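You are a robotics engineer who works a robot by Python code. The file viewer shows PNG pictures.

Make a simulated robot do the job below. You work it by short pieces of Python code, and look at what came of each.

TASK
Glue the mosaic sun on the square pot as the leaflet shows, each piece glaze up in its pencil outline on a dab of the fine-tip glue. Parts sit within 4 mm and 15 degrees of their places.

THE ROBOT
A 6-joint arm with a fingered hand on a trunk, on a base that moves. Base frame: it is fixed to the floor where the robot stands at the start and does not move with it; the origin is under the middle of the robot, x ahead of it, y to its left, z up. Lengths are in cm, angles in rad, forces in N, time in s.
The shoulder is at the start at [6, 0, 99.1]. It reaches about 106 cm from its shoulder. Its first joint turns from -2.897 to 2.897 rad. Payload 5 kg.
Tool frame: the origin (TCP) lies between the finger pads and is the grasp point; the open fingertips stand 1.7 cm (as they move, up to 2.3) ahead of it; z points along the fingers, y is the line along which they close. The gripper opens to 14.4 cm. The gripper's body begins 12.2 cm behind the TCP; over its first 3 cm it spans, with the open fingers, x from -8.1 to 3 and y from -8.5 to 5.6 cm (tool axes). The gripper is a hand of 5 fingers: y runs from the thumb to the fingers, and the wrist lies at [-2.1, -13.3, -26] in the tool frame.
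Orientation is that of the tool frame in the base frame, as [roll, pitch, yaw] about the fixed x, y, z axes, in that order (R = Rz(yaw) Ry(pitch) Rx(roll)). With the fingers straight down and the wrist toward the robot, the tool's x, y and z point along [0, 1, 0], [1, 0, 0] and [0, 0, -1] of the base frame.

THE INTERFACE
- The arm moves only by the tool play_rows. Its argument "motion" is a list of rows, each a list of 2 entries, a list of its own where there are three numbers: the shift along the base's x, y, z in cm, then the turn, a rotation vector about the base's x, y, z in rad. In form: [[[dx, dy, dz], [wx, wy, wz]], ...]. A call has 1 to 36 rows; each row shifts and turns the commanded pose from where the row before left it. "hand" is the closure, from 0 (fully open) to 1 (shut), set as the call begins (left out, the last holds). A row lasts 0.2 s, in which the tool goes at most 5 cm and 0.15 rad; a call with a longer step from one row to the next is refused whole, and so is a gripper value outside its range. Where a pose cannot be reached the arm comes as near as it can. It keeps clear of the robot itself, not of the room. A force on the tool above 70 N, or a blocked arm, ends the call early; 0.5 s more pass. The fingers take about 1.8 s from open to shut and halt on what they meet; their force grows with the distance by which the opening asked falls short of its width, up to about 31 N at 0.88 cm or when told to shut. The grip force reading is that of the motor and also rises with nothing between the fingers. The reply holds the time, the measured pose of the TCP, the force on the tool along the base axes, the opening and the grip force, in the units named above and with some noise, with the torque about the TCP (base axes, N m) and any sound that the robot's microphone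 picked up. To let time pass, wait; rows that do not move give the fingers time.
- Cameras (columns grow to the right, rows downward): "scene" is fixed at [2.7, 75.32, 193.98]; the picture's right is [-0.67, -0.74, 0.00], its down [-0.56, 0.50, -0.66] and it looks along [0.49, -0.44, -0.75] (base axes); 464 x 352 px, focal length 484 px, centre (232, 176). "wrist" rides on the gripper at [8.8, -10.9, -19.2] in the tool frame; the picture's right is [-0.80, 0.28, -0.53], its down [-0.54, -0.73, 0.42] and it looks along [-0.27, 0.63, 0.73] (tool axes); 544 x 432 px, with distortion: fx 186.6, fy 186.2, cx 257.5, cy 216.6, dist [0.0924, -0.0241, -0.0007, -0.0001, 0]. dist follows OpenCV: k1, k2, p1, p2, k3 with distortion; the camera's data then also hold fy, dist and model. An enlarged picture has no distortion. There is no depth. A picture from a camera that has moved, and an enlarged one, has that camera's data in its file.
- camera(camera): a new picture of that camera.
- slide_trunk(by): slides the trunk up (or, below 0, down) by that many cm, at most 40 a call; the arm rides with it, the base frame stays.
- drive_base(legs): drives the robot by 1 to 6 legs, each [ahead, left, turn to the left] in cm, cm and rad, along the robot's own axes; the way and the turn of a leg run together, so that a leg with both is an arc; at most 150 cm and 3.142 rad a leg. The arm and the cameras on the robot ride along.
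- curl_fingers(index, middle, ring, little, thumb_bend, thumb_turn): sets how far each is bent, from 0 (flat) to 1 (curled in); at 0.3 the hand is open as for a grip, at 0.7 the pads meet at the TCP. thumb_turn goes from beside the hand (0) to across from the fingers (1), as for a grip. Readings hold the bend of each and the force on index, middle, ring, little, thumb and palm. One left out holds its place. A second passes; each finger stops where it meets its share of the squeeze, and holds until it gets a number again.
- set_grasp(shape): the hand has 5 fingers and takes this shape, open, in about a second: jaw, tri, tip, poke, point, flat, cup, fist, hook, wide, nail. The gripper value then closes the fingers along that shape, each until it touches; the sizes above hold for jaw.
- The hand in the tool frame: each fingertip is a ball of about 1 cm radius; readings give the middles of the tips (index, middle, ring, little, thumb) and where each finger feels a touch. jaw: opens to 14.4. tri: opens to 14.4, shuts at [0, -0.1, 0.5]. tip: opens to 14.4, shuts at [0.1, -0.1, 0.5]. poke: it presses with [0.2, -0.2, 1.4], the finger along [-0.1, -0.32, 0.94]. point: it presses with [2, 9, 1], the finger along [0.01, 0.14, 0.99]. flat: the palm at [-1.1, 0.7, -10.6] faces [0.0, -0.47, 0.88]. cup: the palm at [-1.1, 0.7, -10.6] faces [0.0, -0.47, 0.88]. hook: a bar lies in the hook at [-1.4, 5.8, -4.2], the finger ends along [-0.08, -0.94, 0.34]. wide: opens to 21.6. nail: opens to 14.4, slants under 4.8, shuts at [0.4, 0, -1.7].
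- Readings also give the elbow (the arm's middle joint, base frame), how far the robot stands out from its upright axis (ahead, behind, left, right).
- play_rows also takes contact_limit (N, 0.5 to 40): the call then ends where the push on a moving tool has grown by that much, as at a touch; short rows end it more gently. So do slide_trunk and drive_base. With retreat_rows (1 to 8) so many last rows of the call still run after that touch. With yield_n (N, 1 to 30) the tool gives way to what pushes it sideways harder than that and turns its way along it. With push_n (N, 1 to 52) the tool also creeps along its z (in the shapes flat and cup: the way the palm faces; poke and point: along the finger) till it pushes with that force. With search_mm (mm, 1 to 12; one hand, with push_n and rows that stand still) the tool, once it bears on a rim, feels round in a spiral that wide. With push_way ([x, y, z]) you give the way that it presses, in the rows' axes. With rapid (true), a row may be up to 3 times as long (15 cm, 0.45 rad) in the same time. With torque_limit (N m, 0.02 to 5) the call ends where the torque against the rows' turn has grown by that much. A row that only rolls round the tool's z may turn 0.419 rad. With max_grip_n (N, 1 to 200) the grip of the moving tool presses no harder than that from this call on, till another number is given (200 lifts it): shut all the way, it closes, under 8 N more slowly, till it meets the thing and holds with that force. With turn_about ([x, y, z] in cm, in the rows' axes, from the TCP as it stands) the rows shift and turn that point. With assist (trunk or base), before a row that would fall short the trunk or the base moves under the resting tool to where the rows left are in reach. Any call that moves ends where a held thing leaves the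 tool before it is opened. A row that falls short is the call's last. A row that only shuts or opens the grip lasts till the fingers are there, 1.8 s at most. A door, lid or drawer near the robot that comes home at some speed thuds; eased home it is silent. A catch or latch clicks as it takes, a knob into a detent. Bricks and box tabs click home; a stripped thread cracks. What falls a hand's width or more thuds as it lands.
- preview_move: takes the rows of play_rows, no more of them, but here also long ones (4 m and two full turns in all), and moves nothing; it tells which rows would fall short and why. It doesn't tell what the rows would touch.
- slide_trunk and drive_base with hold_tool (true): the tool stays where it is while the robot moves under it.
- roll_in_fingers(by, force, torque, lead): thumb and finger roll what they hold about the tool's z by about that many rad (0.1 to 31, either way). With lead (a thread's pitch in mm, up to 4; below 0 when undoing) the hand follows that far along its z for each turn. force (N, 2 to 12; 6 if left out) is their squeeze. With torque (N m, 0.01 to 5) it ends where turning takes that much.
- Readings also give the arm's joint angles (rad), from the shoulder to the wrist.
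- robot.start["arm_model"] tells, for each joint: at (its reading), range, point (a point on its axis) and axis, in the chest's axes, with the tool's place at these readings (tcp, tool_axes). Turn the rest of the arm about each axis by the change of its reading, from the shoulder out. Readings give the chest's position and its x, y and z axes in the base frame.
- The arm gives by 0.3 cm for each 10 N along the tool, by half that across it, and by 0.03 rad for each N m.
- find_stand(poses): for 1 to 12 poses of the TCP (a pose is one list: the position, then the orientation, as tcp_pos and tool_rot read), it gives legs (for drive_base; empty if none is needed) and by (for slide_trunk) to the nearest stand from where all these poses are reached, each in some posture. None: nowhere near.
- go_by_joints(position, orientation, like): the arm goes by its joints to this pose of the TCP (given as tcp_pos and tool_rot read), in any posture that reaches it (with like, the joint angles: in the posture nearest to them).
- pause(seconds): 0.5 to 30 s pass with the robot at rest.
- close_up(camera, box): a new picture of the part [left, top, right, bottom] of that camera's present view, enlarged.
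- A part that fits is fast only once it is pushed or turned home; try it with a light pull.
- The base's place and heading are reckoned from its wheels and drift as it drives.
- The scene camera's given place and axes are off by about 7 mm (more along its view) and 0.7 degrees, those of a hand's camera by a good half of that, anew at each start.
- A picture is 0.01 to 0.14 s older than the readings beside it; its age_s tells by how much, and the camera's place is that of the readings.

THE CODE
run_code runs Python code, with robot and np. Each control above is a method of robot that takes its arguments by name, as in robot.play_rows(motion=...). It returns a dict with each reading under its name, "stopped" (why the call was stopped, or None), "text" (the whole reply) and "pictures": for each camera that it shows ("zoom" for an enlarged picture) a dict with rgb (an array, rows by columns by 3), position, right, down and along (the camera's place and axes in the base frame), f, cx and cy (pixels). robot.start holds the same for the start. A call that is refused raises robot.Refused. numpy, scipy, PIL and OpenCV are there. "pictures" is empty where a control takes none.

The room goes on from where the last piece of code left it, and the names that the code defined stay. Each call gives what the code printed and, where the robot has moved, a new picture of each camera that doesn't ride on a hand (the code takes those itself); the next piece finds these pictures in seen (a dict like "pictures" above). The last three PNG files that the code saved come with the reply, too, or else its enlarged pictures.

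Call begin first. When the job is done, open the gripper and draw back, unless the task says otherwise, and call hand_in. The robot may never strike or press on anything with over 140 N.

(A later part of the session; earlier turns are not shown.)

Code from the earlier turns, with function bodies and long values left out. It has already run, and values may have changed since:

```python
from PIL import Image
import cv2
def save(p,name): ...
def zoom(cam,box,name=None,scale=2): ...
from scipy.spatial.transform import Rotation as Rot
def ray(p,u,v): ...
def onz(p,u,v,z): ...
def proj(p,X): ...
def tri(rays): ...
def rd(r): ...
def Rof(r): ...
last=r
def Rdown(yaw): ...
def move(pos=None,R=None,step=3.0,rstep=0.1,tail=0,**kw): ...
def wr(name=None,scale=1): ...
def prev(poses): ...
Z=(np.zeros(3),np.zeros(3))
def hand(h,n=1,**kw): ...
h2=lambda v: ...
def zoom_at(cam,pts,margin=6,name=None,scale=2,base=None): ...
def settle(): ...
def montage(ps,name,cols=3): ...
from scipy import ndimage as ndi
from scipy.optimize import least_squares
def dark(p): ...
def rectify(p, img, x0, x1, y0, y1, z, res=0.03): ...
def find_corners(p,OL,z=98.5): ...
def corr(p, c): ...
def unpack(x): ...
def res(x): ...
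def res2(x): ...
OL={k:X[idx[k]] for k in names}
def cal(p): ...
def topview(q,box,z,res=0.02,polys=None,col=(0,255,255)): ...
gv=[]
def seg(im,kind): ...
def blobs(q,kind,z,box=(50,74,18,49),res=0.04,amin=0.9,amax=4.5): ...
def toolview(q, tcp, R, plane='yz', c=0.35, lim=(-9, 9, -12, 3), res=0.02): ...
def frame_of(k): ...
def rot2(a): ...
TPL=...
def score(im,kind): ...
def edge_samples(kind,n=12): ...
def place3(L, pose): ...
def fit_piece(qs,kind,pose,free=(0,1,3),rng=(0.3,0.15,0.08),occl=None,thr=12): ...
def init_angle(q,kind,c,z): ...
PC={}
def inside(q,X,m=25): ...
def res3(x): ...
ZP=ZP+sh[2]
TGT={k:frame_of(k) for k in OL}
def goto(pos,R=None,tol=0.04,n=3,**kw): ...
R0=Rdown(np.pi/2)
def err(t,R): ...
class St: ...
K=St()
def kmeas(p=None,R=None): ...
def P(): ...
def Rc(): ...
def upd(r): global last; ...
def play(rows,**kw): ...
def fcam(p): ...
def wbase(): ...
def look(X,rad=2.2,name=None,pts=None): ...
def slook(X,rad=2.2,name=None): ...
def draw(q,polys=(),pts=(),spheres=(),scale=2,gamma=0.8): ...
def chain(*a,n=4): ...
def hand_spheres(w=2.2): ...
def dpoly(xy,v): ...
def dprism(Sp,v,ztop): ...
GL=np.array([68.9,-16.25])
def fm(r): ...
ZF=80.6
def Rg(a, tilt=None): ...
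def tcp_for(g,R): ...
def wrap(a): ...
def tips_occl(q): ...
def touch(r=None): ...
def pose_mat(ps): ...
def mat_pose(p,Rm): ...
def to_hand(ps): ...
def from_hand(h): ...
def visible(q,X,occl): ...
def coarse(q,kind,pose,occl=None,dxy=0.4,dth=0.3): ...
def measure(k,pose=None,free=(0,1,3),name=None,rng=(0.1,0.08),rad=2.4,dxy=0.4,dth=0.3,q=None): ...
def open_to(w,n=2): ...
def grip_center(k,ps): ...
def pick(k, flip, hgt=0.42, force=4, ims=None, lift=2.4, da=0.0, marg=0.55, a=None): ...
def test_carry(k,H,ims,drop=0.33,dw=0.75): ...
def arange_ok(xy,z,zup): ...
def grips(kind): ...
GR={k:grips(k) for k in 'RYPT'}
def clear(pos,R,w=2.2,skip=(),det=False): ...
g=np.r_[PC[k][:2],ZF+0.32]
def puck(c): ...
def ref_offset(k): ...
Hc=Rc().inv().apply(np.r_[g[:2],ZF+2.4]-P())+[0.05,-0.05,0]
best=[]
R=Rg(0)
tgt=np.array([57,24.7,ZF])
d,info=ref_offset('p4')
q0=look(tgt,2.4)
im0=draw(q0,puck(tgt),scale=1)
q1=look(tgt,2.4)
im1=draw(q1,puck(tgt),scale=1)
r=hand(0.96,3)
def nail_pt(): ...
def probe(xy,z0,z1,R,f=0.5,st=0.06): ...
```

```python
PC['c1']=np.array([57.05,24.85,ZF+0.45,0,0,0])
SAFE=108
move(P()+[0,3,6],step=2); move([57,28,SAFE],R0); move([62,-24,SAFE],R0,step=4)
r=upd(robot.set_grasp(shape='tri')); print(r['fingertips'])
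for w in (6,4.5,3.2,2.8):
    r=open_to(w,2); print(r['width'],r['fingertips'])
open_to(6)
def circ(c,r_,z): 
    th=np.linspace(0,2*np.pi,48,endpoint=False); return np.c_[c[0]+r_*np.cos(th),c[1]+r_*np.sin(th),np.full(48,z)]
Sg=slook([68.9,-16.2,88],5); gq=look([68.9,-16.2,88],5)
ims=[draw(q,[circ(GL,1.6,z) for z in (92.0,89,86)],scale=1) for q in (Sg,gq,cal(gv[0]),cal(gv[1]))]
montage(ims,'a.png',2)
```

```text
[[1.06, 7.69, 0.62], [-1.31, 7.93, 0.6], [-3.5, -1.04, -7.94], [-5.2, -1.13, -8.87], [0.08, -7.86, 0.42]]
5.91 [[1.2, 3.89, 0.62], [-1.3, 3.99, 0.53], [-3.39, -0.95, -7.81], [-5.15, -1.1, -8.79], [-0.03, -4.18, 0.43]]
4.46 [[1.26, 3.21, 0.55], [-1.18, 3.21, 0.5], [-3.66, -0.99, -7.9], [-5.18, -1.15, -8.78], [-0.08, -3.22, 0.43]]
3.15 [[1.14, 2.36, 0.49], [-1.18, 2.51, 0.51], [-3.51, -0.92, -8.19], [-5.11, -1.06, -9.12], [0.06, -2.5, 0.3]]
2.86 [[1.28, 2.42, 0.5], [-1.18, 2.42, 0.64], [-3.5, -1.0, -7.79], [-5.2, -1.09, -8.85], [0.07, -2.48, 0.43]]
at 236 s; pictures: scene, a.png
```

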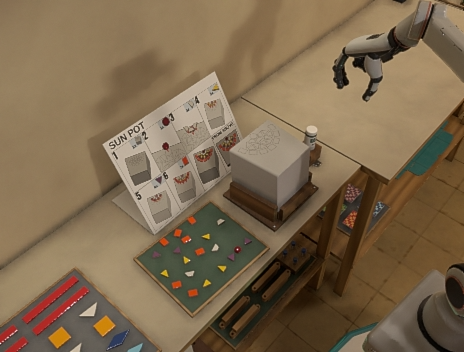

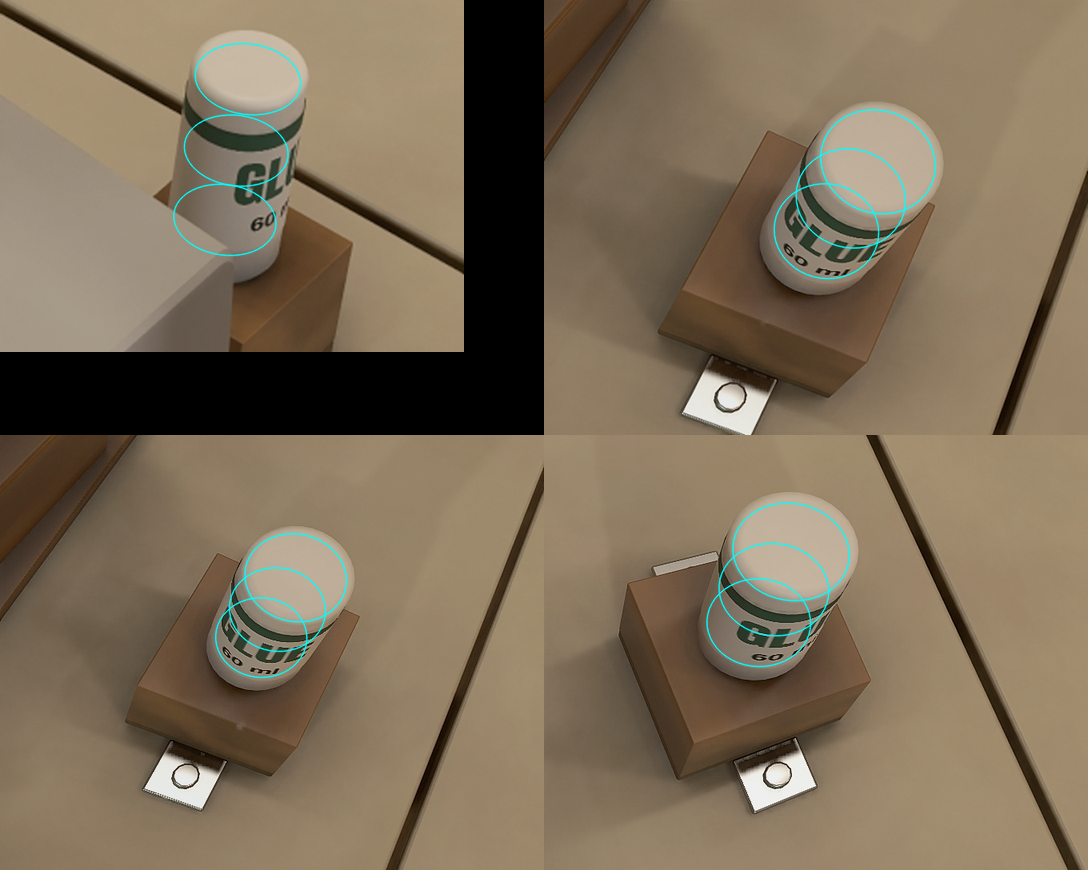

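```python
Rb=Rdown(np.pi/2)
gp=np.r_[GL[0]-0.18,GL[1],89.6]
open_to(6.0); move(gp+[0,0,8],Rb); move(gp+[0,0,4],Rb,step=2)
q=look([68.9,-16.2,89],4); im0=draw(q,[circ(GL,1.82,z) for z in (92.0,89,86)],scale=1)
r=move(gp,Rb,step=1,contact_limit=4); rd(r); r=play([Z]*4); F0=r['mean force']; print(F0)
r=hand(1.0,4,max_grip_n=4); rd(r); print(r['fingertips'],r['finger forces'],touch(),r['mean force'])
q=look([68.9,-16.2,88],4); im1=draw(q,[circ(GL,1.82,z) for z in (92.0,89,86)],scale=1)
montage([im0,im1],'a.png',2)
```

```text
t 240.7 pos [ 68.64 -16.12  89.87] rot [-3.141  0.     1.571] F [0.1, -0.9, 0.3] w 5.85 ff 0.1 stop None
[0.05, -0.25, 0.11]
t 243.9 pos [ 68.56 -16.11  89.72] rot [-3.139  0.001  1.573] F [-0.9, -0.2, -0.4] w 2.98 ff 3.5 stop None
[[1.23, 2.41, 0.55], [-1.23, 2.41, 0.5], [-3.53, -0.92, -8.76], [-5.18, -0.87, -9.55], [0.03, -2.53, 0.31]] [2.2, 1.0, 0.1, 0.0, 3.4, 0.0] ['touch: [[0.76, 1.69, 0.55], [-0.87, 1.67, 0.47], -, -, [-0.11, -1.63, 0.41]]'] [0.11, -0.03, 0.06]
at 244 s; pictures: scene, a.png
```

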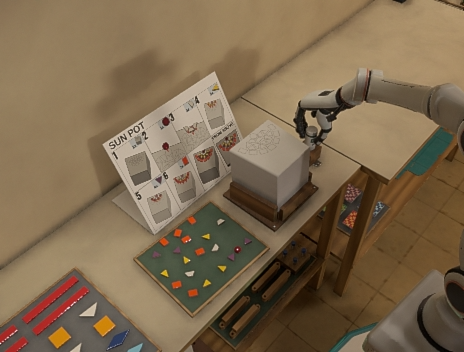

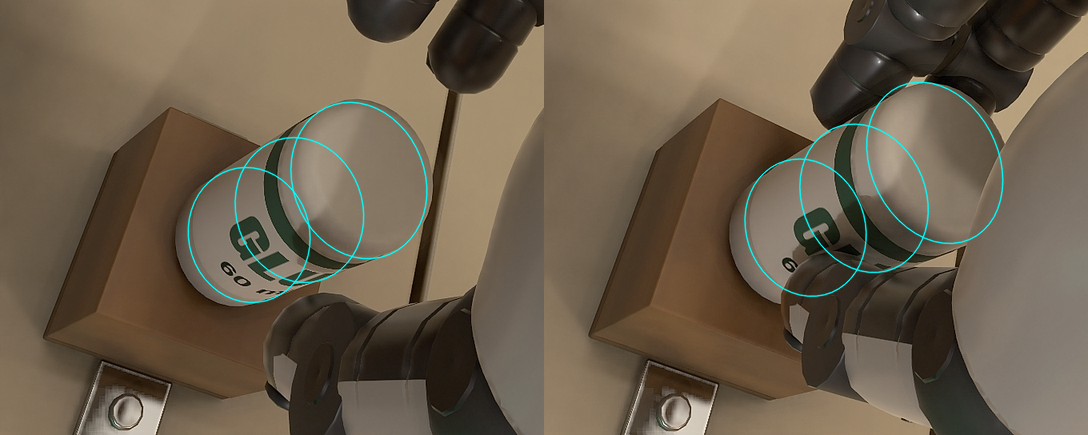

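```python
GP=P().copy(); print(GP)
r=move(P()+[0,0,2],step=0.5,tail=3); rd(r); print(r['mean force'],touch())
r=move(P()+[0,0,6],step=1,tail=3); rd(r); print(r['mean force'],touch())
q=look([68.9,-16.2,89],5); im0=draw(q,scale=1)
r=move(P()+[0,0,6],step=2,tail=3); rd(r); print(r['mean force'],touch())
q2=look([68.9,-16.2,95],4); Sg=slook([68.9,-16.2,97],7); q3=look([68.9,-16.2,84.5],3.5)
montage([im0,draw(q2,scale=1),draw(Sg,scale=1),draw(q3,scale=1)],'a.png',2)
```

```text
[ 68.62690884 -16.24852888  89.62120388]
t 245.5 pos [ 68.69 -16.27  91.75] rot [-3.139  0.001  1.573] F [-0.2, 0.3, -1.3] w 2.99 ff 3.4 stop None
[-0.09, -0.1, -0.95] ['touch: [[0.77, 1.71, 0.62], [-0.91, 1.65, 0.48], -, -, [0.03, -1.6, 0.48]]']
t 247.4 pos [ 68.8  -16.16  97.64] rot [-3.139  0.001  1.573] F [-0.1, 0.1, -1.0] w 2.99 ff 4.2 stop None
[0.2, 0.05, -0.56] ['touch: [[0.82, 1.67, 0.56], [-0.87, 1.74, 0.51], -, -, [-0.03, -1.53, 0.4]]']
t 248.7 pos [ 68.78 -16.23 103.86] rot [-3.141  0.001  1.573] F [0.5, -0.4, -0.5] w 2.99 ff 4.3 stop None
[0.1, -0.19, -0.62] ['touch: [[0.8, 1.69, 0.65], [-0.91, 1.7, 0.59], -, -, [-0.08, -1.52, 0.4]]']
at 249 s; pictures: scene, a.png
```

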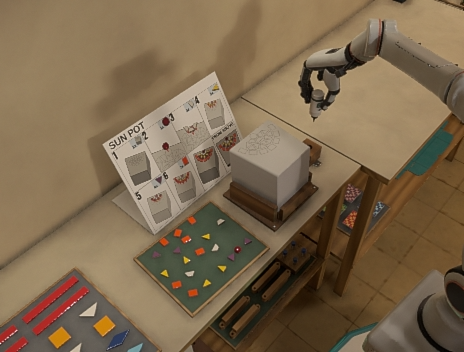

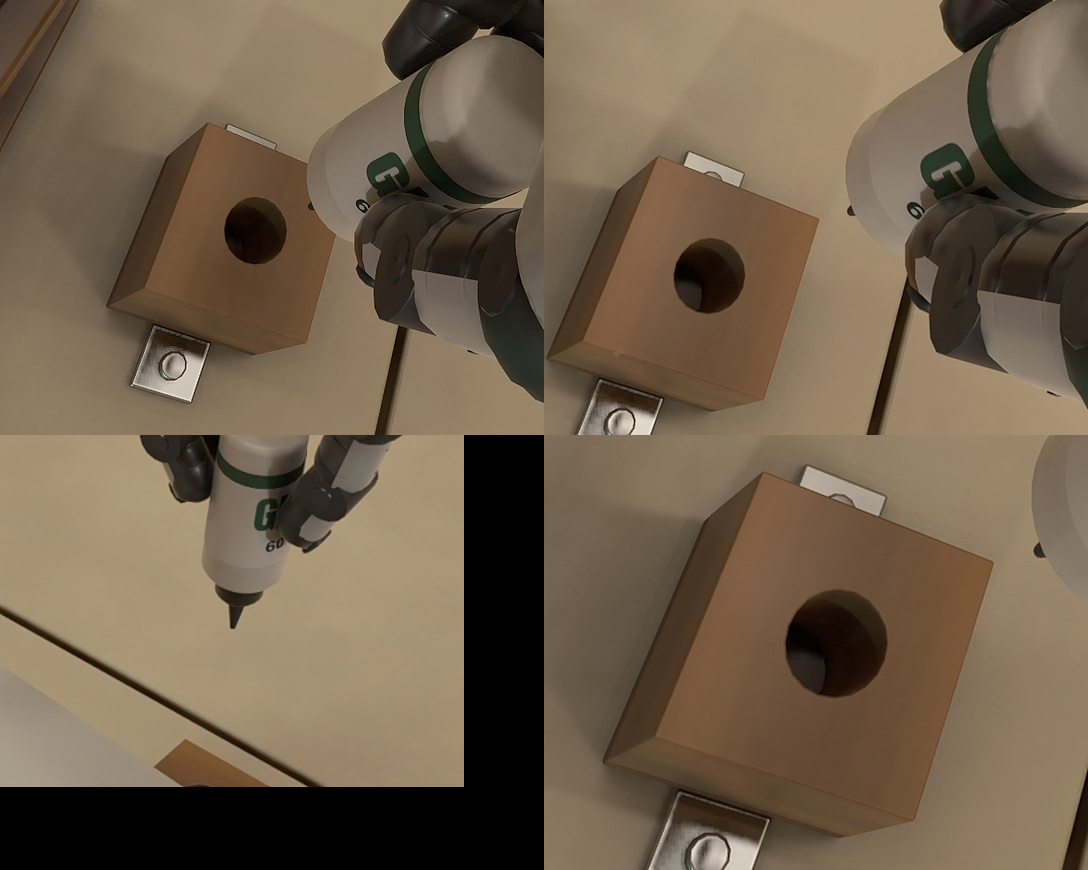

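```python
tipw=P()+[0.2,0,-9.3]
qa_=look(tipw,1.2); sa_=slook(tipw,1.8); montage([draw(qa_,scale=1),draw(sa_,scale=1)],'a.png',2)
X1,e=tri([ray(Sg,233,192),ray(q3,494,117)]); print(X1,e,Rc().inv().apply(X1-P()))
print(onz(q3,292,208,84.45),onz(q,255,230,84.45), np.linalg.norm(onz(q3,292,155,84.45)-onz(q3,292,261,84.45)))
```

```text
[ 68.69294906 -16.27932706  95.6366016 ] [0.03035417739190774, 0.030354177391898756] [0.03313017 0.03859592 8.01550899]
[ 69.00723515 -16.25217721  84.45      ] [ 69.01139137 -16.28025336  84.45      ] 2.3144980252302116
at 249 s; pictures: a.png
```

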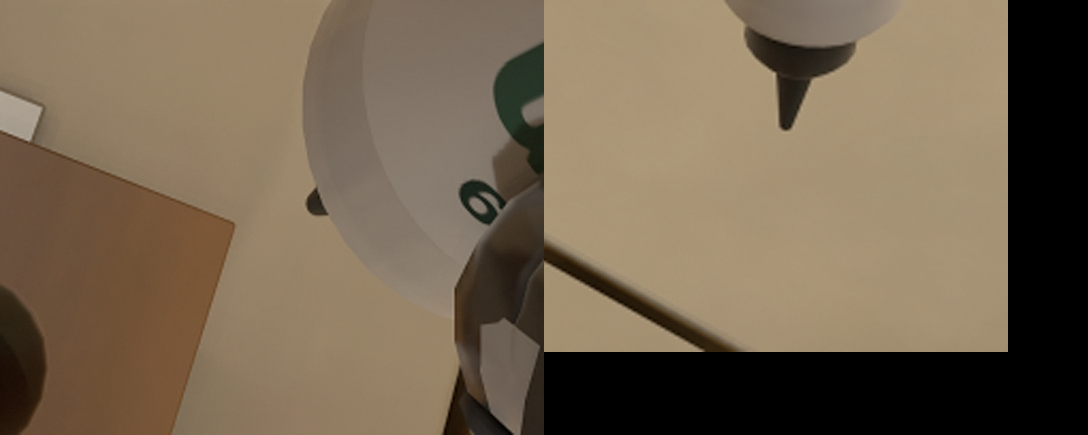

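```python
TIP=np.array([0.03,0.04,8.02])
PLACED={}
def ol_samples():
    pts=[];nr=[];own=[]
    for k,v in OL.items():
        v=v[:,:2]
        for i in range(len(v)):
            a,b=v[i],v[(i+1)%len(v)]; L=np.linalg.norm(b-a); t=(b-a)/L
            for s in (np.linspace(0.15,0.85,max(2,int(L/0.2))) if k!='C' else [0.5]):
                pts.append(a+(b-a)*s); nr.append([-t[1],t[0]]); own.append(k)
    return np.array(pts),np.array(nr),np.array(own)
OP,ON,OO=ol_samples()
def dark2(q,ksz):
    g=cv2.cvtColor(q['rgb'],cv2.COLOR_RGB2GRAY); g=cv2.GaussianBlur(g,(0,0),0.7)
    m=cv2.morphologyEx(g,cv2.MORPH_CLOSE,cv2.getStructuringElement(cv2.MORPH_ELLIPSE,(ksz,ksz))).astype(np.float32)
    return np.clip((m-g)/(m+5),0,0.5)*(m>45)
def shifted(q,x):
    # pose of the hand changed by x: shift (3), turn about the TCP (3)
    Rr=Rot.from_rotvec(x[3:]); o=dict(q); o['position']=q['tcp']+x[:3]+Rr.apply(q['position']-q['tcp'])
    for a in ('right','down','along'): o[a]=Rr.apply(q[a])
    o['tcp']=q['tcp']+x[:3]; o['R']=Rr*q['R']; return o
def potfix(c=None,rad=5.5,apply=True,maxd=0.45):
    c=(P()+Rc().apply([2.5,0,0]))[:2] if c is None else c
    q=look(np.r_[c[:2],ZP],rad); X=np.c_[OP,np.full(len(OP),ZP)]
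    pxcm=q['f']/np.linalg.norm(np.r_[c[:2],ZP]-q['position']); D=dark2(q,int(pxcm*0.16)//2*2+3)
    Hs=hand_spheres(last['width']); oc=[(q['tcp']+q['R'].apply(h[:3]),h[3]+0.1) for h in Hs[:26]] if last['shape']=='nail' else [(q['tcp']+q['R'].apply([0,0,z]),2.0) for z in (0,2,4)]
    ok=visible(q,X,oc)
    d=(q['position']-X); d=d[:,:2]/d[:,2:]
    for k,ps in PLACED.items():
        v=place3(TPL[k[0]],ps)[:,:2]
        for h in (0,0.35,0.75): ok&=dpoly(OP+d*h,v)[0]>0.1
    uv=proj(q,X); ok&=(uv[:,0]>8)&(uv[:,1]>8)&(uv[:,0]<D.shape[1]-8)&(uv[:,1]<D.shape[0]-8)
    X=X[ok]; N=np.c_[ON[ok],np.zeros(ok.sum())]
    if len(X)<15: print('potfix: few',len(X)); return None,q
    Db=cv2.GaussianBlur(D,(0,0),pxcm*0.03); ds=np.arange(-maxd,maxd+0.01,0.04); best=(-1,)
    for dx in ds:
        for dy in ds:
            uv=proj(q,X+[dx,dy,0]); s=ndi.map_coordinates(Db,[uv[:,1],uv[:,0]],order=1).mean()*(1-0.5*(dx*dx+dy*dy))
            if s>best[0]: best=(s,dx,dy)
    x=np.r_[-best[1],-best[2],0,0,0,0]
    for rg in (0.12,0.07):
        qq=shifted(q,x); o=np.linspace(-rg,rg,25); uv=proj(qq,(X[:,None]+N[:,None]*o[None,:,None]).reshape(-1,3))
        w=ndi.map_coordinates(D,[uv[:,1],uv[:,0]],order=1).reshape(len(X),-1); gm=w.max(1); kk=w.argmax(1); g=(gm>0.1)&(kk>0)&(kk<24)
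        w=np.clip(w-0.5*gm[:,None],0,None)+1e-9; off=(w*o).sum(1)/w.sum(1); dirs=(X+N*off[:,None]-qq['position'])[g]; dl=dirs@np.c_[qq['right'],qq['down'],qq['along']]
        def rs(x):
            q_=shifted(q,x); dw=dl@np.array([q_['right'],q_['down'],q_['along']]); h=q_['position']+dw*((ZP-q_['position'][2])/dw[:,2:])
            return np.r_[((h-X[g])*N[g]).sum(1)/0.02,x[:3]/0.12,x[3:]/0.003]
        s=least_squares(rs,x,loss='soft_l1'); x=s.x
    e=s.fun[:-6]*0.02; info=dict(x=x[:3].round(2).tolist(),r=x[3:].round(3).tolist(),n=int((np.abs(e)<0.03).sum()),of=len(X),rms=round(float(np.sqrt(np.median(e**2))),3))
    good=info['n']>=15 and info['n']>0.5*len(X); info['good']=good
    if apply and good:
        K.p=K.p+x[:3]; K.R=Rot.from_rotvec(x[3:])*K.R; K.vp=0.012**2; K.vr=0.0007**2; q=shifted(q,x)
    return info,q
def tip_to(X,**kw): return move(np.array(X)-Rb.apply(TIP),Rb,**kw)
cC=TGT['C'][0]; print(cC)
move(P()+[0,0,8]); tip_to(np.r_[cC,ZP+4.5]); r=tip_to(np.r_[cC,ZP+1.5],step=1.5); rd(r)
info,q=potfix(cC-[2,0]); print(info)
qa_=look(P()+Rc().apply(TIP),1.5); sa_=slook(P()+Rc().apply(TIP),3)
montage([draw(q,list(OL.values()),scale=1),draw(qa_,[OL['C']],[P()+Rc().apply(TIP)],scale=1),draw(sa_,[OL['C']],[P()+Rc().apply(TIP)],scale=1)],'a.png',3)
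```

```text
[73.75935235  4.01958317]
t 253.1 pos [ 73.95   4.09 108.66] rot [ 3.14  -0.003  1.571] F [0.4, 0.7, -1.4] w 2.99 ff 4.3 stop None
{'x': [0.0, 0.01, 0.02], 'r': [0.002, -0.0, -0.0], 'n': 579, 'of': 622, 'rms': 0.001, 'good': True}
at 253 s; pictures: scene, a.png
```

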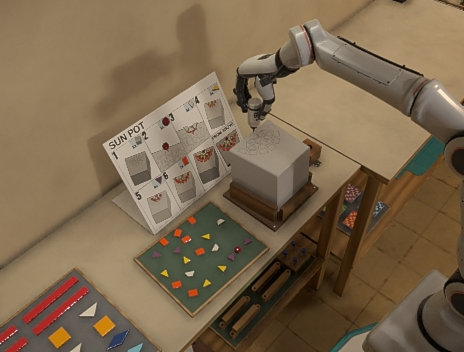

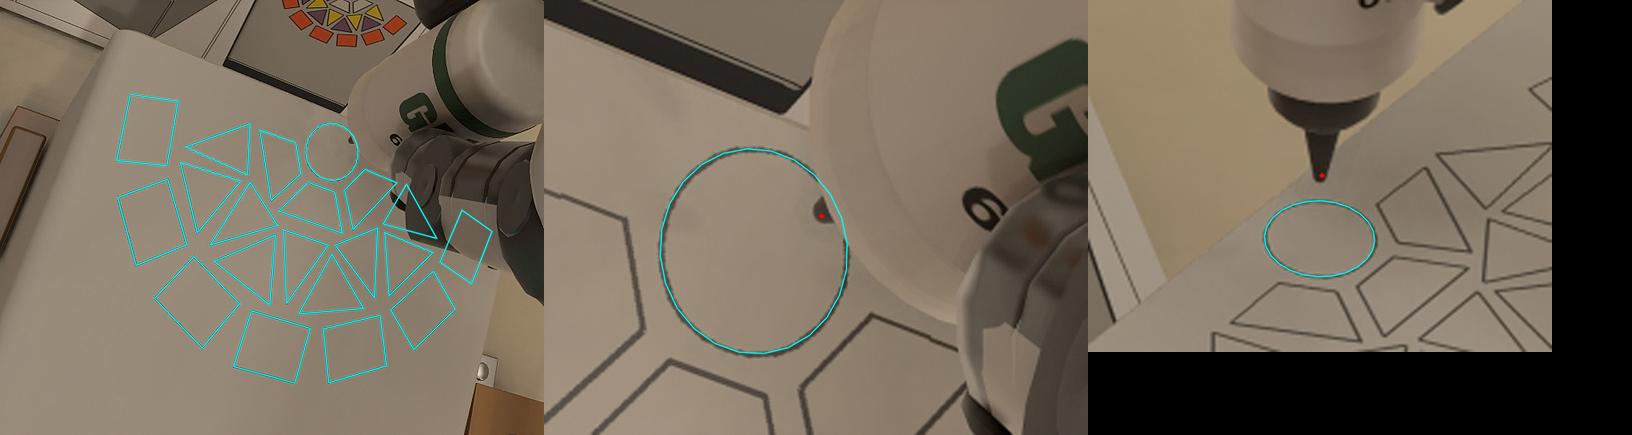

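```python
r=tip_to(np.r_[cC,ZP+0.25],step=0.4,tail=2); rd(r)
ims=[]
def tiplook():
    X=np.r_[(P()+Rc().apply(TIP))[:2],ZP]; return [draw(look(X,1.3),scale=1),draw(slook(X,1.5),scale=1)]
ims+=tiplook()
for f in (6,8):
    r=hand(1.0,2,max_grip_n=f); rd(r); print(r['finger forces']); 
    r=hand(1.0,1,max_grip_n=4); rd(r)
    ims+=tiplook()
montage(ims[0::2]+ims[1::2],'a.png',3); print(r['text'])
```

```text
t 254.3 pos [ 74.03   4.1  107.24] rot [ 3.138 -0.003  1.571] F [0.2, 1.0, -1.1] w 2.99 ff 4.2 stop None
t 255.1 pos [ 74.02   4.11 107.25] rot [ 3.138 -0.003  1.571] F [1.0, -0.2, -0.4] w 2.79 ff 5.6 stop None
[3.3, 2.3, 0.1, 0.0, 5.3, 0.1]
t 255.8 pos [ 74.02   4.11 107.25] rot [ 3.138 -0.003  1.571] F [0.9, 0.8, -0.9] w 2.76 ff 4.3 stop None
t 256.5 pos [ 74.02   4.11 107.25] rot [ 3.138 -0.003  1.571] F [0.8, 0.1, -0.8] w 2.91 ff 8.1 stop None
[4.3, 3.1, 0.0, 0.1, 7.3, 0.0]
t 257.2 pos [ 74.02   4.11 107.25] rot [ 3.138 -0.003  1.571] F [0.2, -0.4, 0.1] w 2.85 ff 4.3 stop None
clock: 257.2
tcp_pos: [74.02, 4.11, 107.25]
tool_rot: [3.138, -0.003, 1.571]
force: [0.2, -0.4, 0.1]
mean force: [0.17, 0.13, -0.87]
ft_torque: [0.01, -0.02, -0.04]
width: 2.85
finger_force: 4.3
shape: tri
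bend: [0.63, 0.62, 1.0, 1.0, 0.62, 1.0]
finger forces: [2.6, 2.3, 0.0, 0.0, 4.7, 0.0]
fingertips: [[1.32, 2.31, 0.66], [-1.28, 2.41, 0.49], [-3.53, -0.63, -9.38], [-5.33, -0.76, -10.08], [-0.01, -2.62, 0.39]]
touch: [[0.84, 1.54, 0.6], [-0.87, 1.7, 0.5], -, -, [-0.04, -1.7, 0.46]]
joint angles: [-0.033, 0.271, 0.0, 1.361, -0.291, 1.007, -0.225]
elbow: [18.71, 0.21, 131.9]
joints allow a turn about the tool's z of: [1.571, -1.396]
trunk travel left (down, up): [-40.0, 19.0]
robot x, y, heading: [0.07, -0.14, -0.002]
stands out: [81.9, 31.9, 31.9, 31.9]
chest position: [0.25, 0.08, 98.9]
chest axes: [[1.0, 0.0, -0.0013], [0.0, 1.0, -0.0005], [0.0013, 0.0005, 1.0]]
at 257 s; pictures: scene, a.png
```

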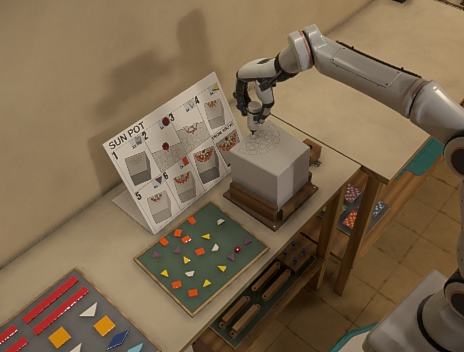

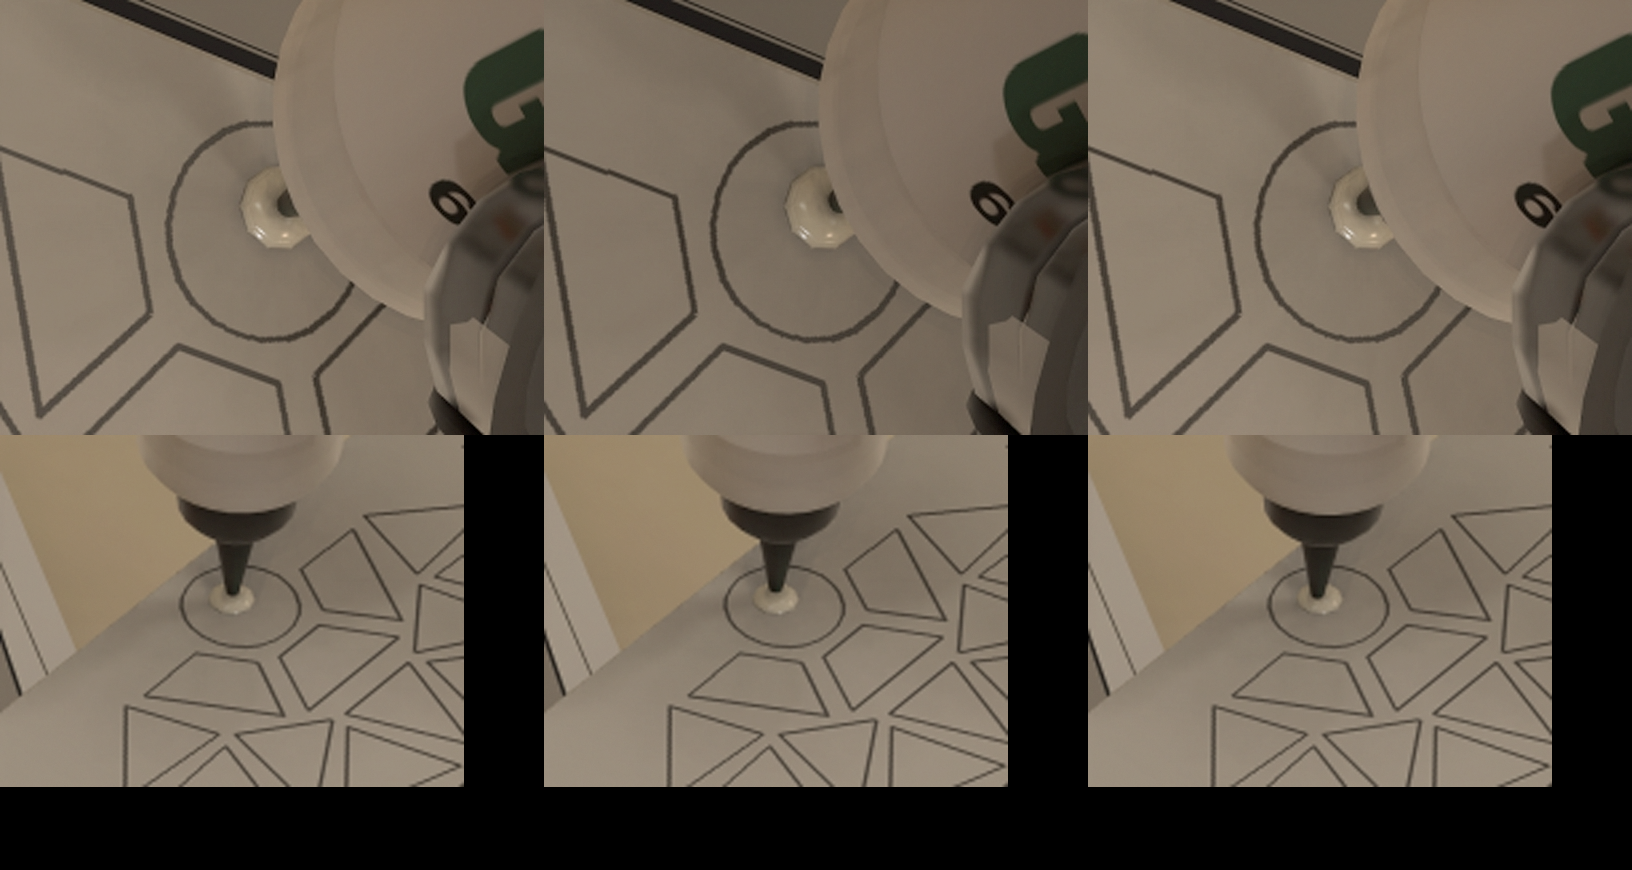

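```python
TD={'C':254.0}
r=move(P()+[0,0,3],step=1); rd(r)
info,q=potfix(cC-[2,0]); print(info)
im0=draw(slook(np.r_[cC,ZP],2),scale=1)
def tip_seen():
    # wrist view of the nozzle tip, and the scene view
    X=P()+Rc().apply(TIP); return look(X,1.0),slook(X,1.5)
HOLE=np.array([69.0,-16.27])
move(P()+[0,0,1.5]); tip_to(np.r_[HOLE,ZP+4.5]); tip_to(np.r_[HOLE,87.0]); 
X=P()+Rc().apply(TIP); q=look(np.r_[HOLE,84.45],3.2); sq=slook(np.r_[HOLE,86],3.5)
montage([im0,draw(q,[circ(HOLE,1.15,84.45)],[X],scale=1),draw(sq,[circ(HOLE,1.15,84.45)],[X],scale=1)],'a.png',3)
```

```text
t 258.2 pos [ 73.89   4.   110.12] rot [-3.135  0.002  1.569] F [-0.2, -0.2, -1.2] w 2.77 ff 3.7 stop None
{'x': [0.08, -0.0, -0.01], 'r': [-0.003, 0.004, -0.0], 'n': 617, 'of': 635, 'rms': 0.001, 'good': True}
at 263 s; pictures: scene, a.png
```

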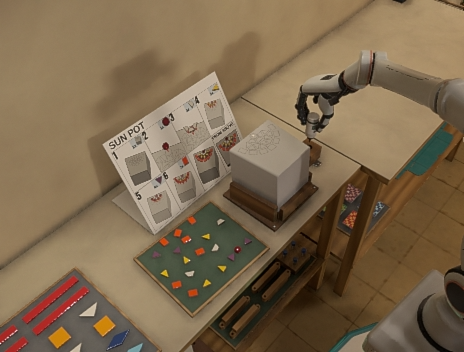

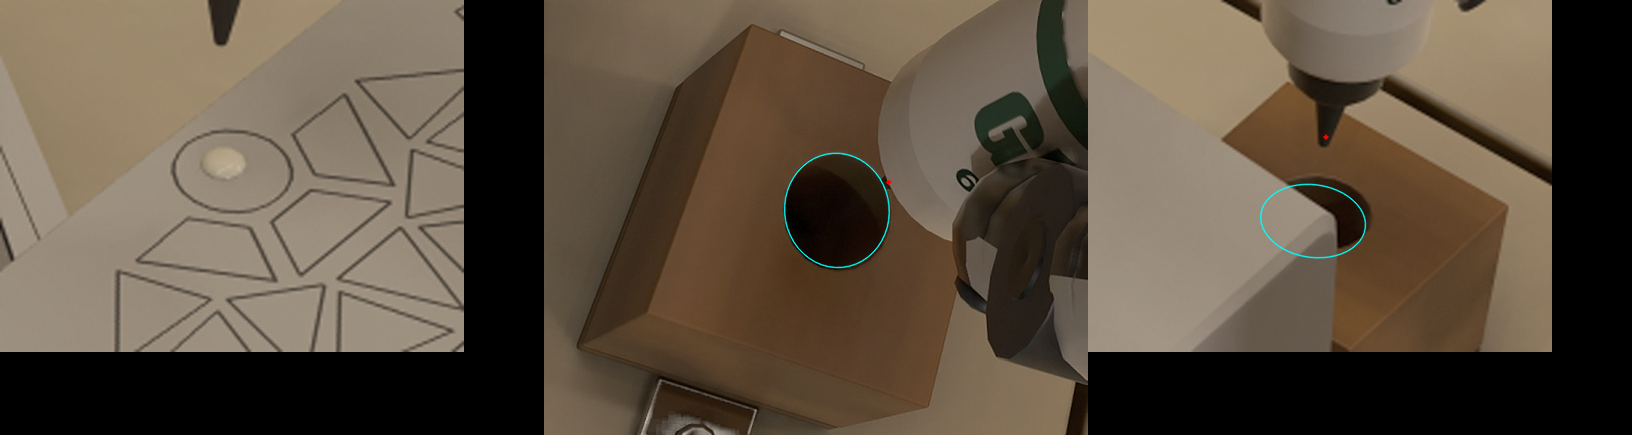

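```python
r=move([68.75,-16.27,92.2],Rb,step=1,contact_limit=2.5); rd(r)
r=move([68.75,-16.27,89.7],Rb,step=0.4,contact_limit=2.5,tail=2); rd(r); print(r.get('mean force'),touch(),P())
q=look([68.9,-16.2,88],4); Image.fromarray(draw(q,[circ(GL,1.82,z) for z in (92.0,89,86)],scale=1)).save('a.png')
```

```text
t 264.8 pos [ 68.73 -16.17  92.23] rot [ 3.14  -0.003  1.573] F [0.3, -0.2, -0.1] w 2.51 ff 4.4 stop None
t 266.8 pos [ 68.85 -16.04  89.89] rot [ 3.14  -0.003  1.573] F [-0.4, 0.5, 0.9] w 2.54 ff 4.5 stop None
[0.08, 0.14, 0.65] ['touch: [[0.73, 1.68, 0.57], [-0.9, 1.68, 0.67], -, -, [0.0, -1.51, 0.5]]'] [ 68.75227012 -16.2472988   89.70227012]
at 267 s; pictures: scene, a.png
```

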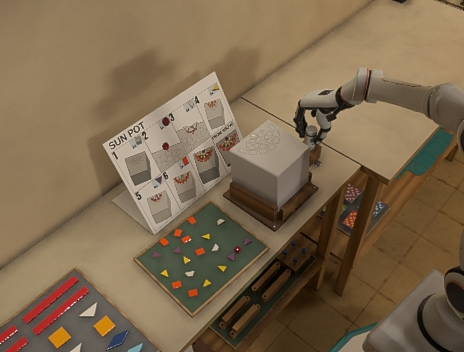

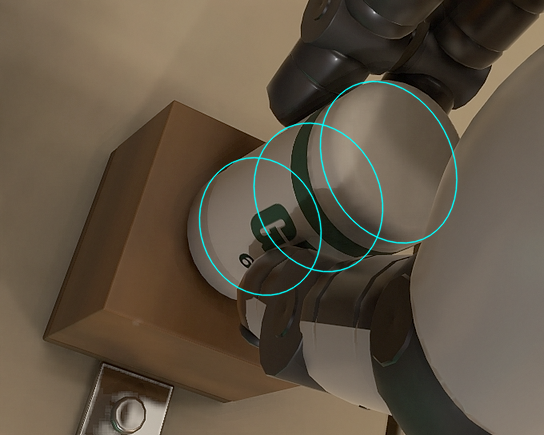

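```python
open_to(6,2); move(P()+[0,0,6],step=2); im0=draw(look([68.9,-16.2,88],4),[circ(GL,1.82,z) for z in (92.0,89,86)],scale=1)
move([66,-15,SAFE],step=4); upd(robot.set_grasp(shape='nail')); 
move([58,27,SAFE-2],Rg(0),step=4,hand=1-2.3/14.4)
k='c1'; R=Rg(0); g=np.r_[PC[k][:2],ZF+0.32]
move(tcp_for(g+[0,1.5,8],R),R,step=4); move(tcp_for(g+[0,0,1.3],R),R,step=2)
d,info=ref_offset('p4'); print(d,info,last['width'])
g[:2]=np.array([57.05,24.85])+d+[0.02,0.13]
q0=look(np.r_[g[:2],81],2.4); im1=draw(q0,puck(np.r_[g[:2],ZF]),scale=1)
montage([im0,im1],'a.png',2); print(last['clock'])
```

```text
[ 0.1389774  -0.05911982] {'n': 36, 'of': 36, 'rms': 0.001, 'grow': 0.001} 2.37
278.0
at 278 s; pictures: scene, a.png
```

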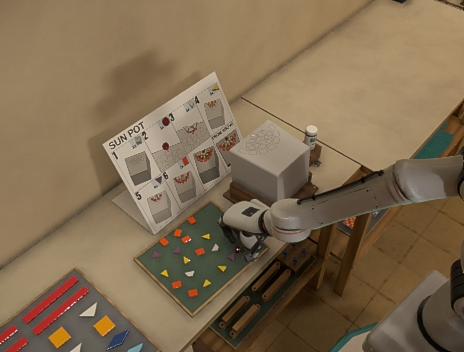

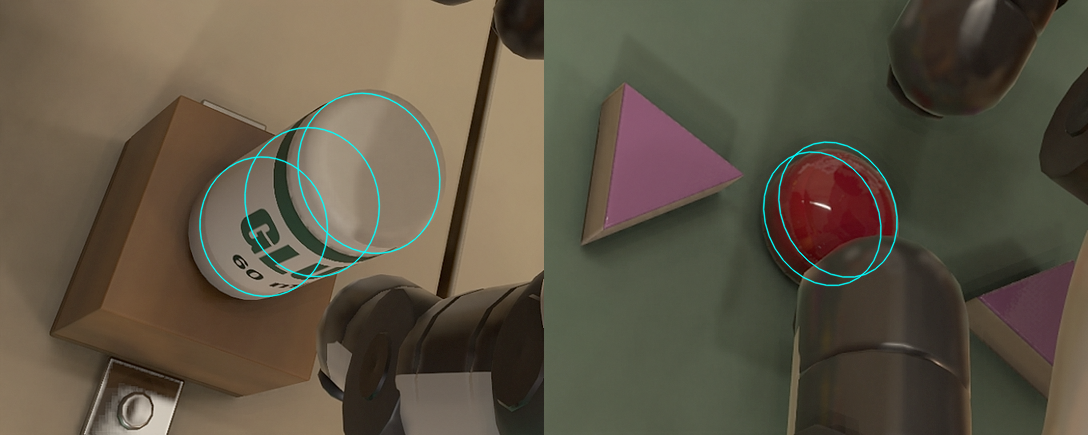

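```python
g[:2]+=[-0.05,0.04]
move(tcp_for(g,R),R,step=0.5,tail=1); r=hand(1.0,3,max_grip_n=4); print(r['width'],touch())
Hc=Rc().inv().apply(np.r_[g[:2],ZF]-P())
r=move(P()+[0,0,2.4],step=0.6); print(r['width'],touch())
def to_pot(tcp,R):
    # from the tray: up, over, down to 3.5 cm above the given pose
    p=P(); move([min(p[0],64),max(p[1],26),104.5] ,step=3.5); move([tcp[0],tcp[1],104.5],R,step=3.5)
move(P()+[0,2,5],step=2.5)
tgt=np.r_[cC,ZP]; to_pot(tgt-R.apply(Hc),R); move(tgt+[0,0,1.2]-R.apply(Hc),R,step=1.5)
info,q=potfix(cC-[1.5,0]); print(info,last['width'],touch(),last['clock'])
b=P()+Rc().apply(Hc); print(b-tgt); montage([draw(look(b,2.2),puck(b)+[OL['C']],scale=1),draw(slook(b,3),puck(b)+[OL['C']],scale=1)],'a.png',2); del PC['c1']
```

```text
1.07 ['touch: [[0.5, 0.88, -0.86], -, -, -, [0.44, -1.09, -0.84]]']
1.09 ['touch: [[0.53, 0.8, -1.0], -, -, -, [0.67, -1.13, -0.77]]']
{'x': [-0.01, 0.0, -0.1], 'r': [-0.001, 0.001, -0.0], 'n': 351, 'of': 360, 'rms': 0.001, 'good': True} 1.08 ['touch: [[0.67, 0.85, -0.89], -, -, -, [0.62, -1.08, -0.7]]'] 288.7
[-0.07832493  0.03763266  1.09406587]
at 289 s; pictures: scene, a.png
```

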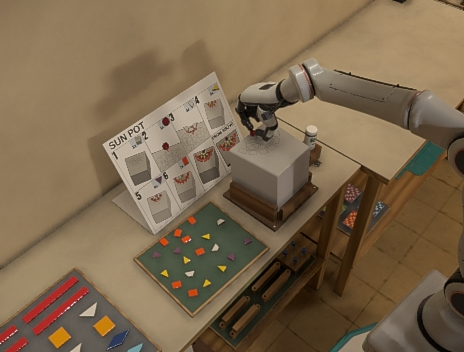

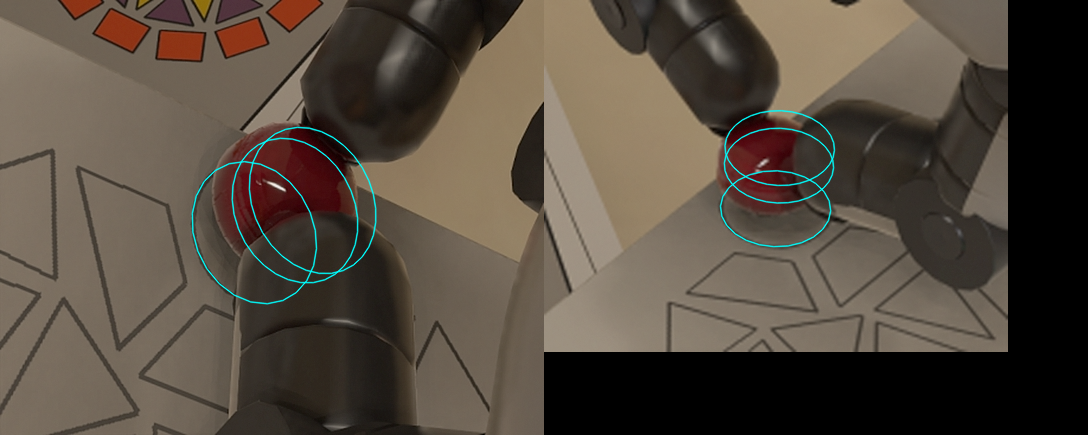

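```python
Hc=Hc+[0.27,-0.08,0.0]
r=move(tgt+[0,0,0.15]-R.apply(Hc),R,step=0.5,tail=1); print(r['force'],touch())
info,q=potfix(cC-[1.5,0]); print(info)
b=P()+Rc().apply(Hc); print(b-tgt); im=[draw(look(b,2.2),puck(b)+[OL['C']],scale=1),draw(slook(b,2),puck(b)+[OL['C']],scale=1)]
montage(im,'a.png',2); print(last['clock'])
```

```text
[0.0, 0.4, -0.4] ['touch: [[0.57, 0.81, -0.96], -, -, -, [0.56, -1.1, -0.69]]']
{'x': [-0.09, 0.02, 0.09], 'r': [-0.001, 0.002, -0.001], 'n': 345, 'of': 353, 'rms': 0.001, 'good': True}
[-0.09831319  0.01677157  0.25529539]
289.6
at 290 s; pictures: scene, a.png
```

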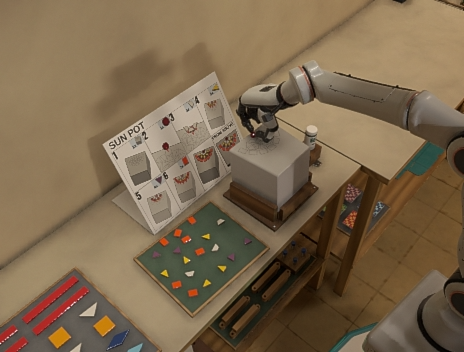

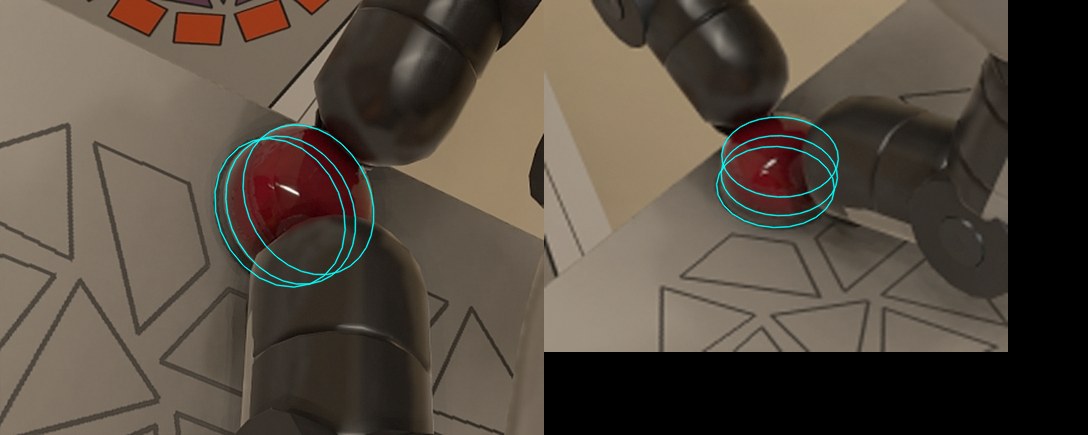

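```python
move(P()+[0.06,-0.01,-0.15],step=0.3)
for i in range(6):
    r=play([((0,0,-0.07),(0,0,0)),Z,Z]); print((P()+Rc().apply(Hc)-tgt).round(2),r['mean force'],touch())
    if r['mean force'][2]>1.5: break
r=upd(robot.pause(seconds=2)); print(r['force'])
im=[draw(slook(tgt,2),[OL['C']],scale=1)]
open_to(2.0,3); move(P()+[0,0,2.5],step=0.8); info,q=potfix(cC-[1.5,0]); print(info)
im+=[draw(look(tgt,2.2),puck(tgt),scale=1),draw(slook(tgt,2),puck(tgt),scale=1)]
montage(im,'a.png',3); print(last['clock'])
```

```text
[-0.03  0.01  0.03] [-0.13, -0.41, 0.7] ['touch: [[0.65, 0.75, -0.69], -, -, -, [0.69, -1.1, -0.7]]']
[-0.03  0.01 -0.04] [-0.13, -0.45, 1.6] ['touch: [[0.71, 0.76, -0.75], -, -, -, [0.7, -1.13, -0.73]]']
[0.2, -1.3, 1.1]
{'x': [0.02, -0.08, -0.03], 'r': [-0.001, -0.0, -0.0], 'n': 369, 'of': 385, 'rms': 0.001, 'good': True}
296.8
at 297 s; pictures: scene, a.png
```

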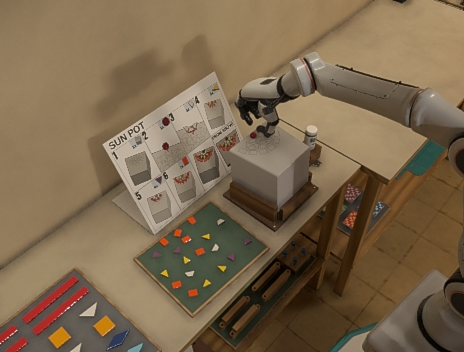

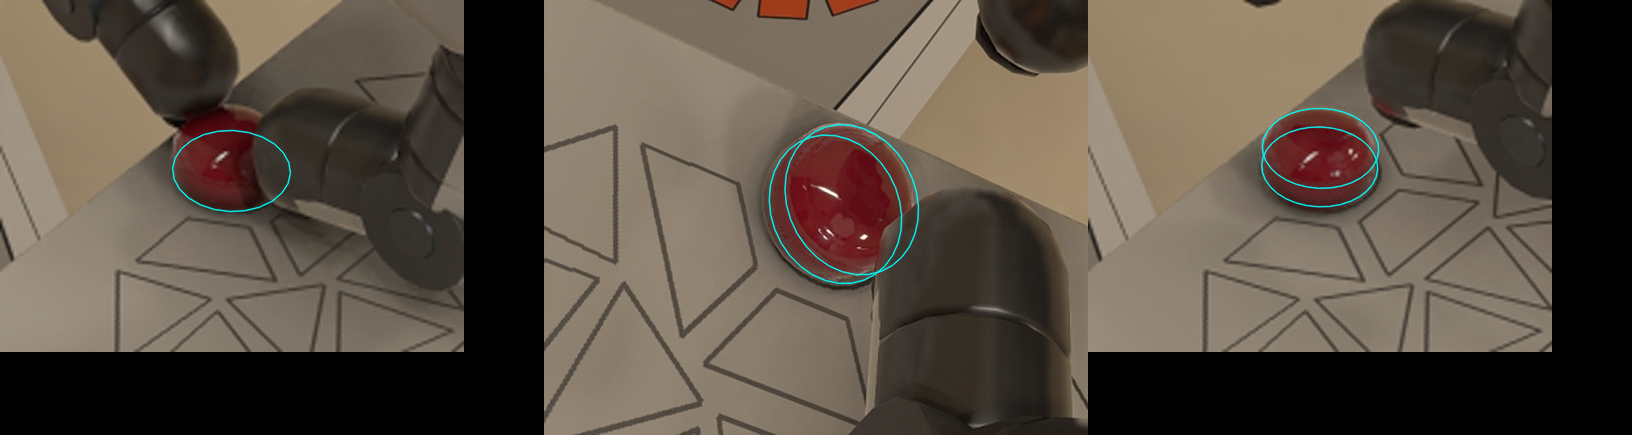

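```python
PLACED['C']=np.r_[cC,ZP+0.55,0,0,0]
def press(xy,ztop,R=None,F=2.5,hold=2.0):
    R=Rc() if R is None else R
    n=nail_pt()+[0.15,-0.15,0]; move(np.r_[xy,ztop+0.5]-R.apply(n),R,step=1.2); move(np.r_[xy,ztop+0.12]-R.apply(n),R,step=0.4); z=ztop+0.12; first=None
    while z>ztop-0.45:
        r=play([((0,0,-0.07),(0,0,0))]); z-=0.07; f=r['finger forces'][0]+r['finger forces'][4]
        if f>0.4 and first is None: first=z-ztop
        if f>F: break
    r=upd(robot.pause(seconds=hold)); print(' press: first',None if first is None else round(first,2),'end',round(z-ztop,2),r['finger forces'],r['force'],touch())
    move(P()+[0,0,0.6],step=0.3)
press(cC,ZP+0.92,Rg(0,0)); move(P()+[0,0,3],step=1.5)
im=[draw(look(tgt,2.2),puck(tgt),scale=1),draw(slook(tgt,2),puck(tgt),scale=1)]
montage(im,'a.png',2); print(last['clock'])
# release heights for the trapezoids
def rel_height(k,g,placed,dw=0.4):
    c0,th=TGT[k]; c,f,w=GR[k[0]][g]; a=wrap(th+f); R=Rg(a); H=hand_spheres(w-0.7+dw)
    for h in np.arange(0,0.8,0.04):
        Sp=np.c_[tcp_for(np.r_[c0+rot2(th)@c,ZP+0.42+h],R)+R.apply(H[:,:3]),H[:,3]]; m=9
        for n in placed:
            if n=='C': m=min(m,*[dprism(Sp,TGT['C'][0]+TPL['C']*r_,ZP+z) for r_,z in [(1.05,.5),(.9,.7),(.65,.83),(.3,.92)]])
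            else: m=min(m,dprism(Sp,OL[n],ZP+0.72))
        if m>0.02: return round(np.degrees(a)),round(h,2)
for k in ['T1','T2','T3']:
    for g in GR['T']:
        if -100<np.degrees(wrap(TGT[k][1]+GR['T'][g][1]))<90: print(k,g,rel_height(k,g,['C']),rel_height(k,g,['C']+[n for n in ['T1','T2','T3'] if n!=k]))
```

```text
press: first 0.05 end -0.23 [4.7, 0.1, 0.1, 0.1, 0.0, 0.1] [-1.1, 1.4, 4.4] ['touch: [[0.93, 1.5, -0.57], -, -, -, -]']
304.3
T1 bt (67, np.float64(0.56)) (67, np.float64(0.56))
T1 lt (-52, np.float64(0.0)) (-52, np.float64(0.4))
T1 mi (6, np.float64(0.0)) (6, np.float64(0.36))
T2 bt (7, np.float64(0.56)) (7, np.float64(0.56))
T2 li (68, np.float64(0.0)) (68, np.float64(0.36))
T2 mi (-54, np.float64(0.0)) (-54, np.float64(0.36))
T3 bt (-53, np.float64(0.56)) (-53, np.float64(0.56))
T3 li (8, np.float64(0.0)) (8, np.float64(0.36))
T3 mt (66, np.float64(0.0)) (66, np.float64(0.4))
at 304 s; pictures: scene, a.png
```

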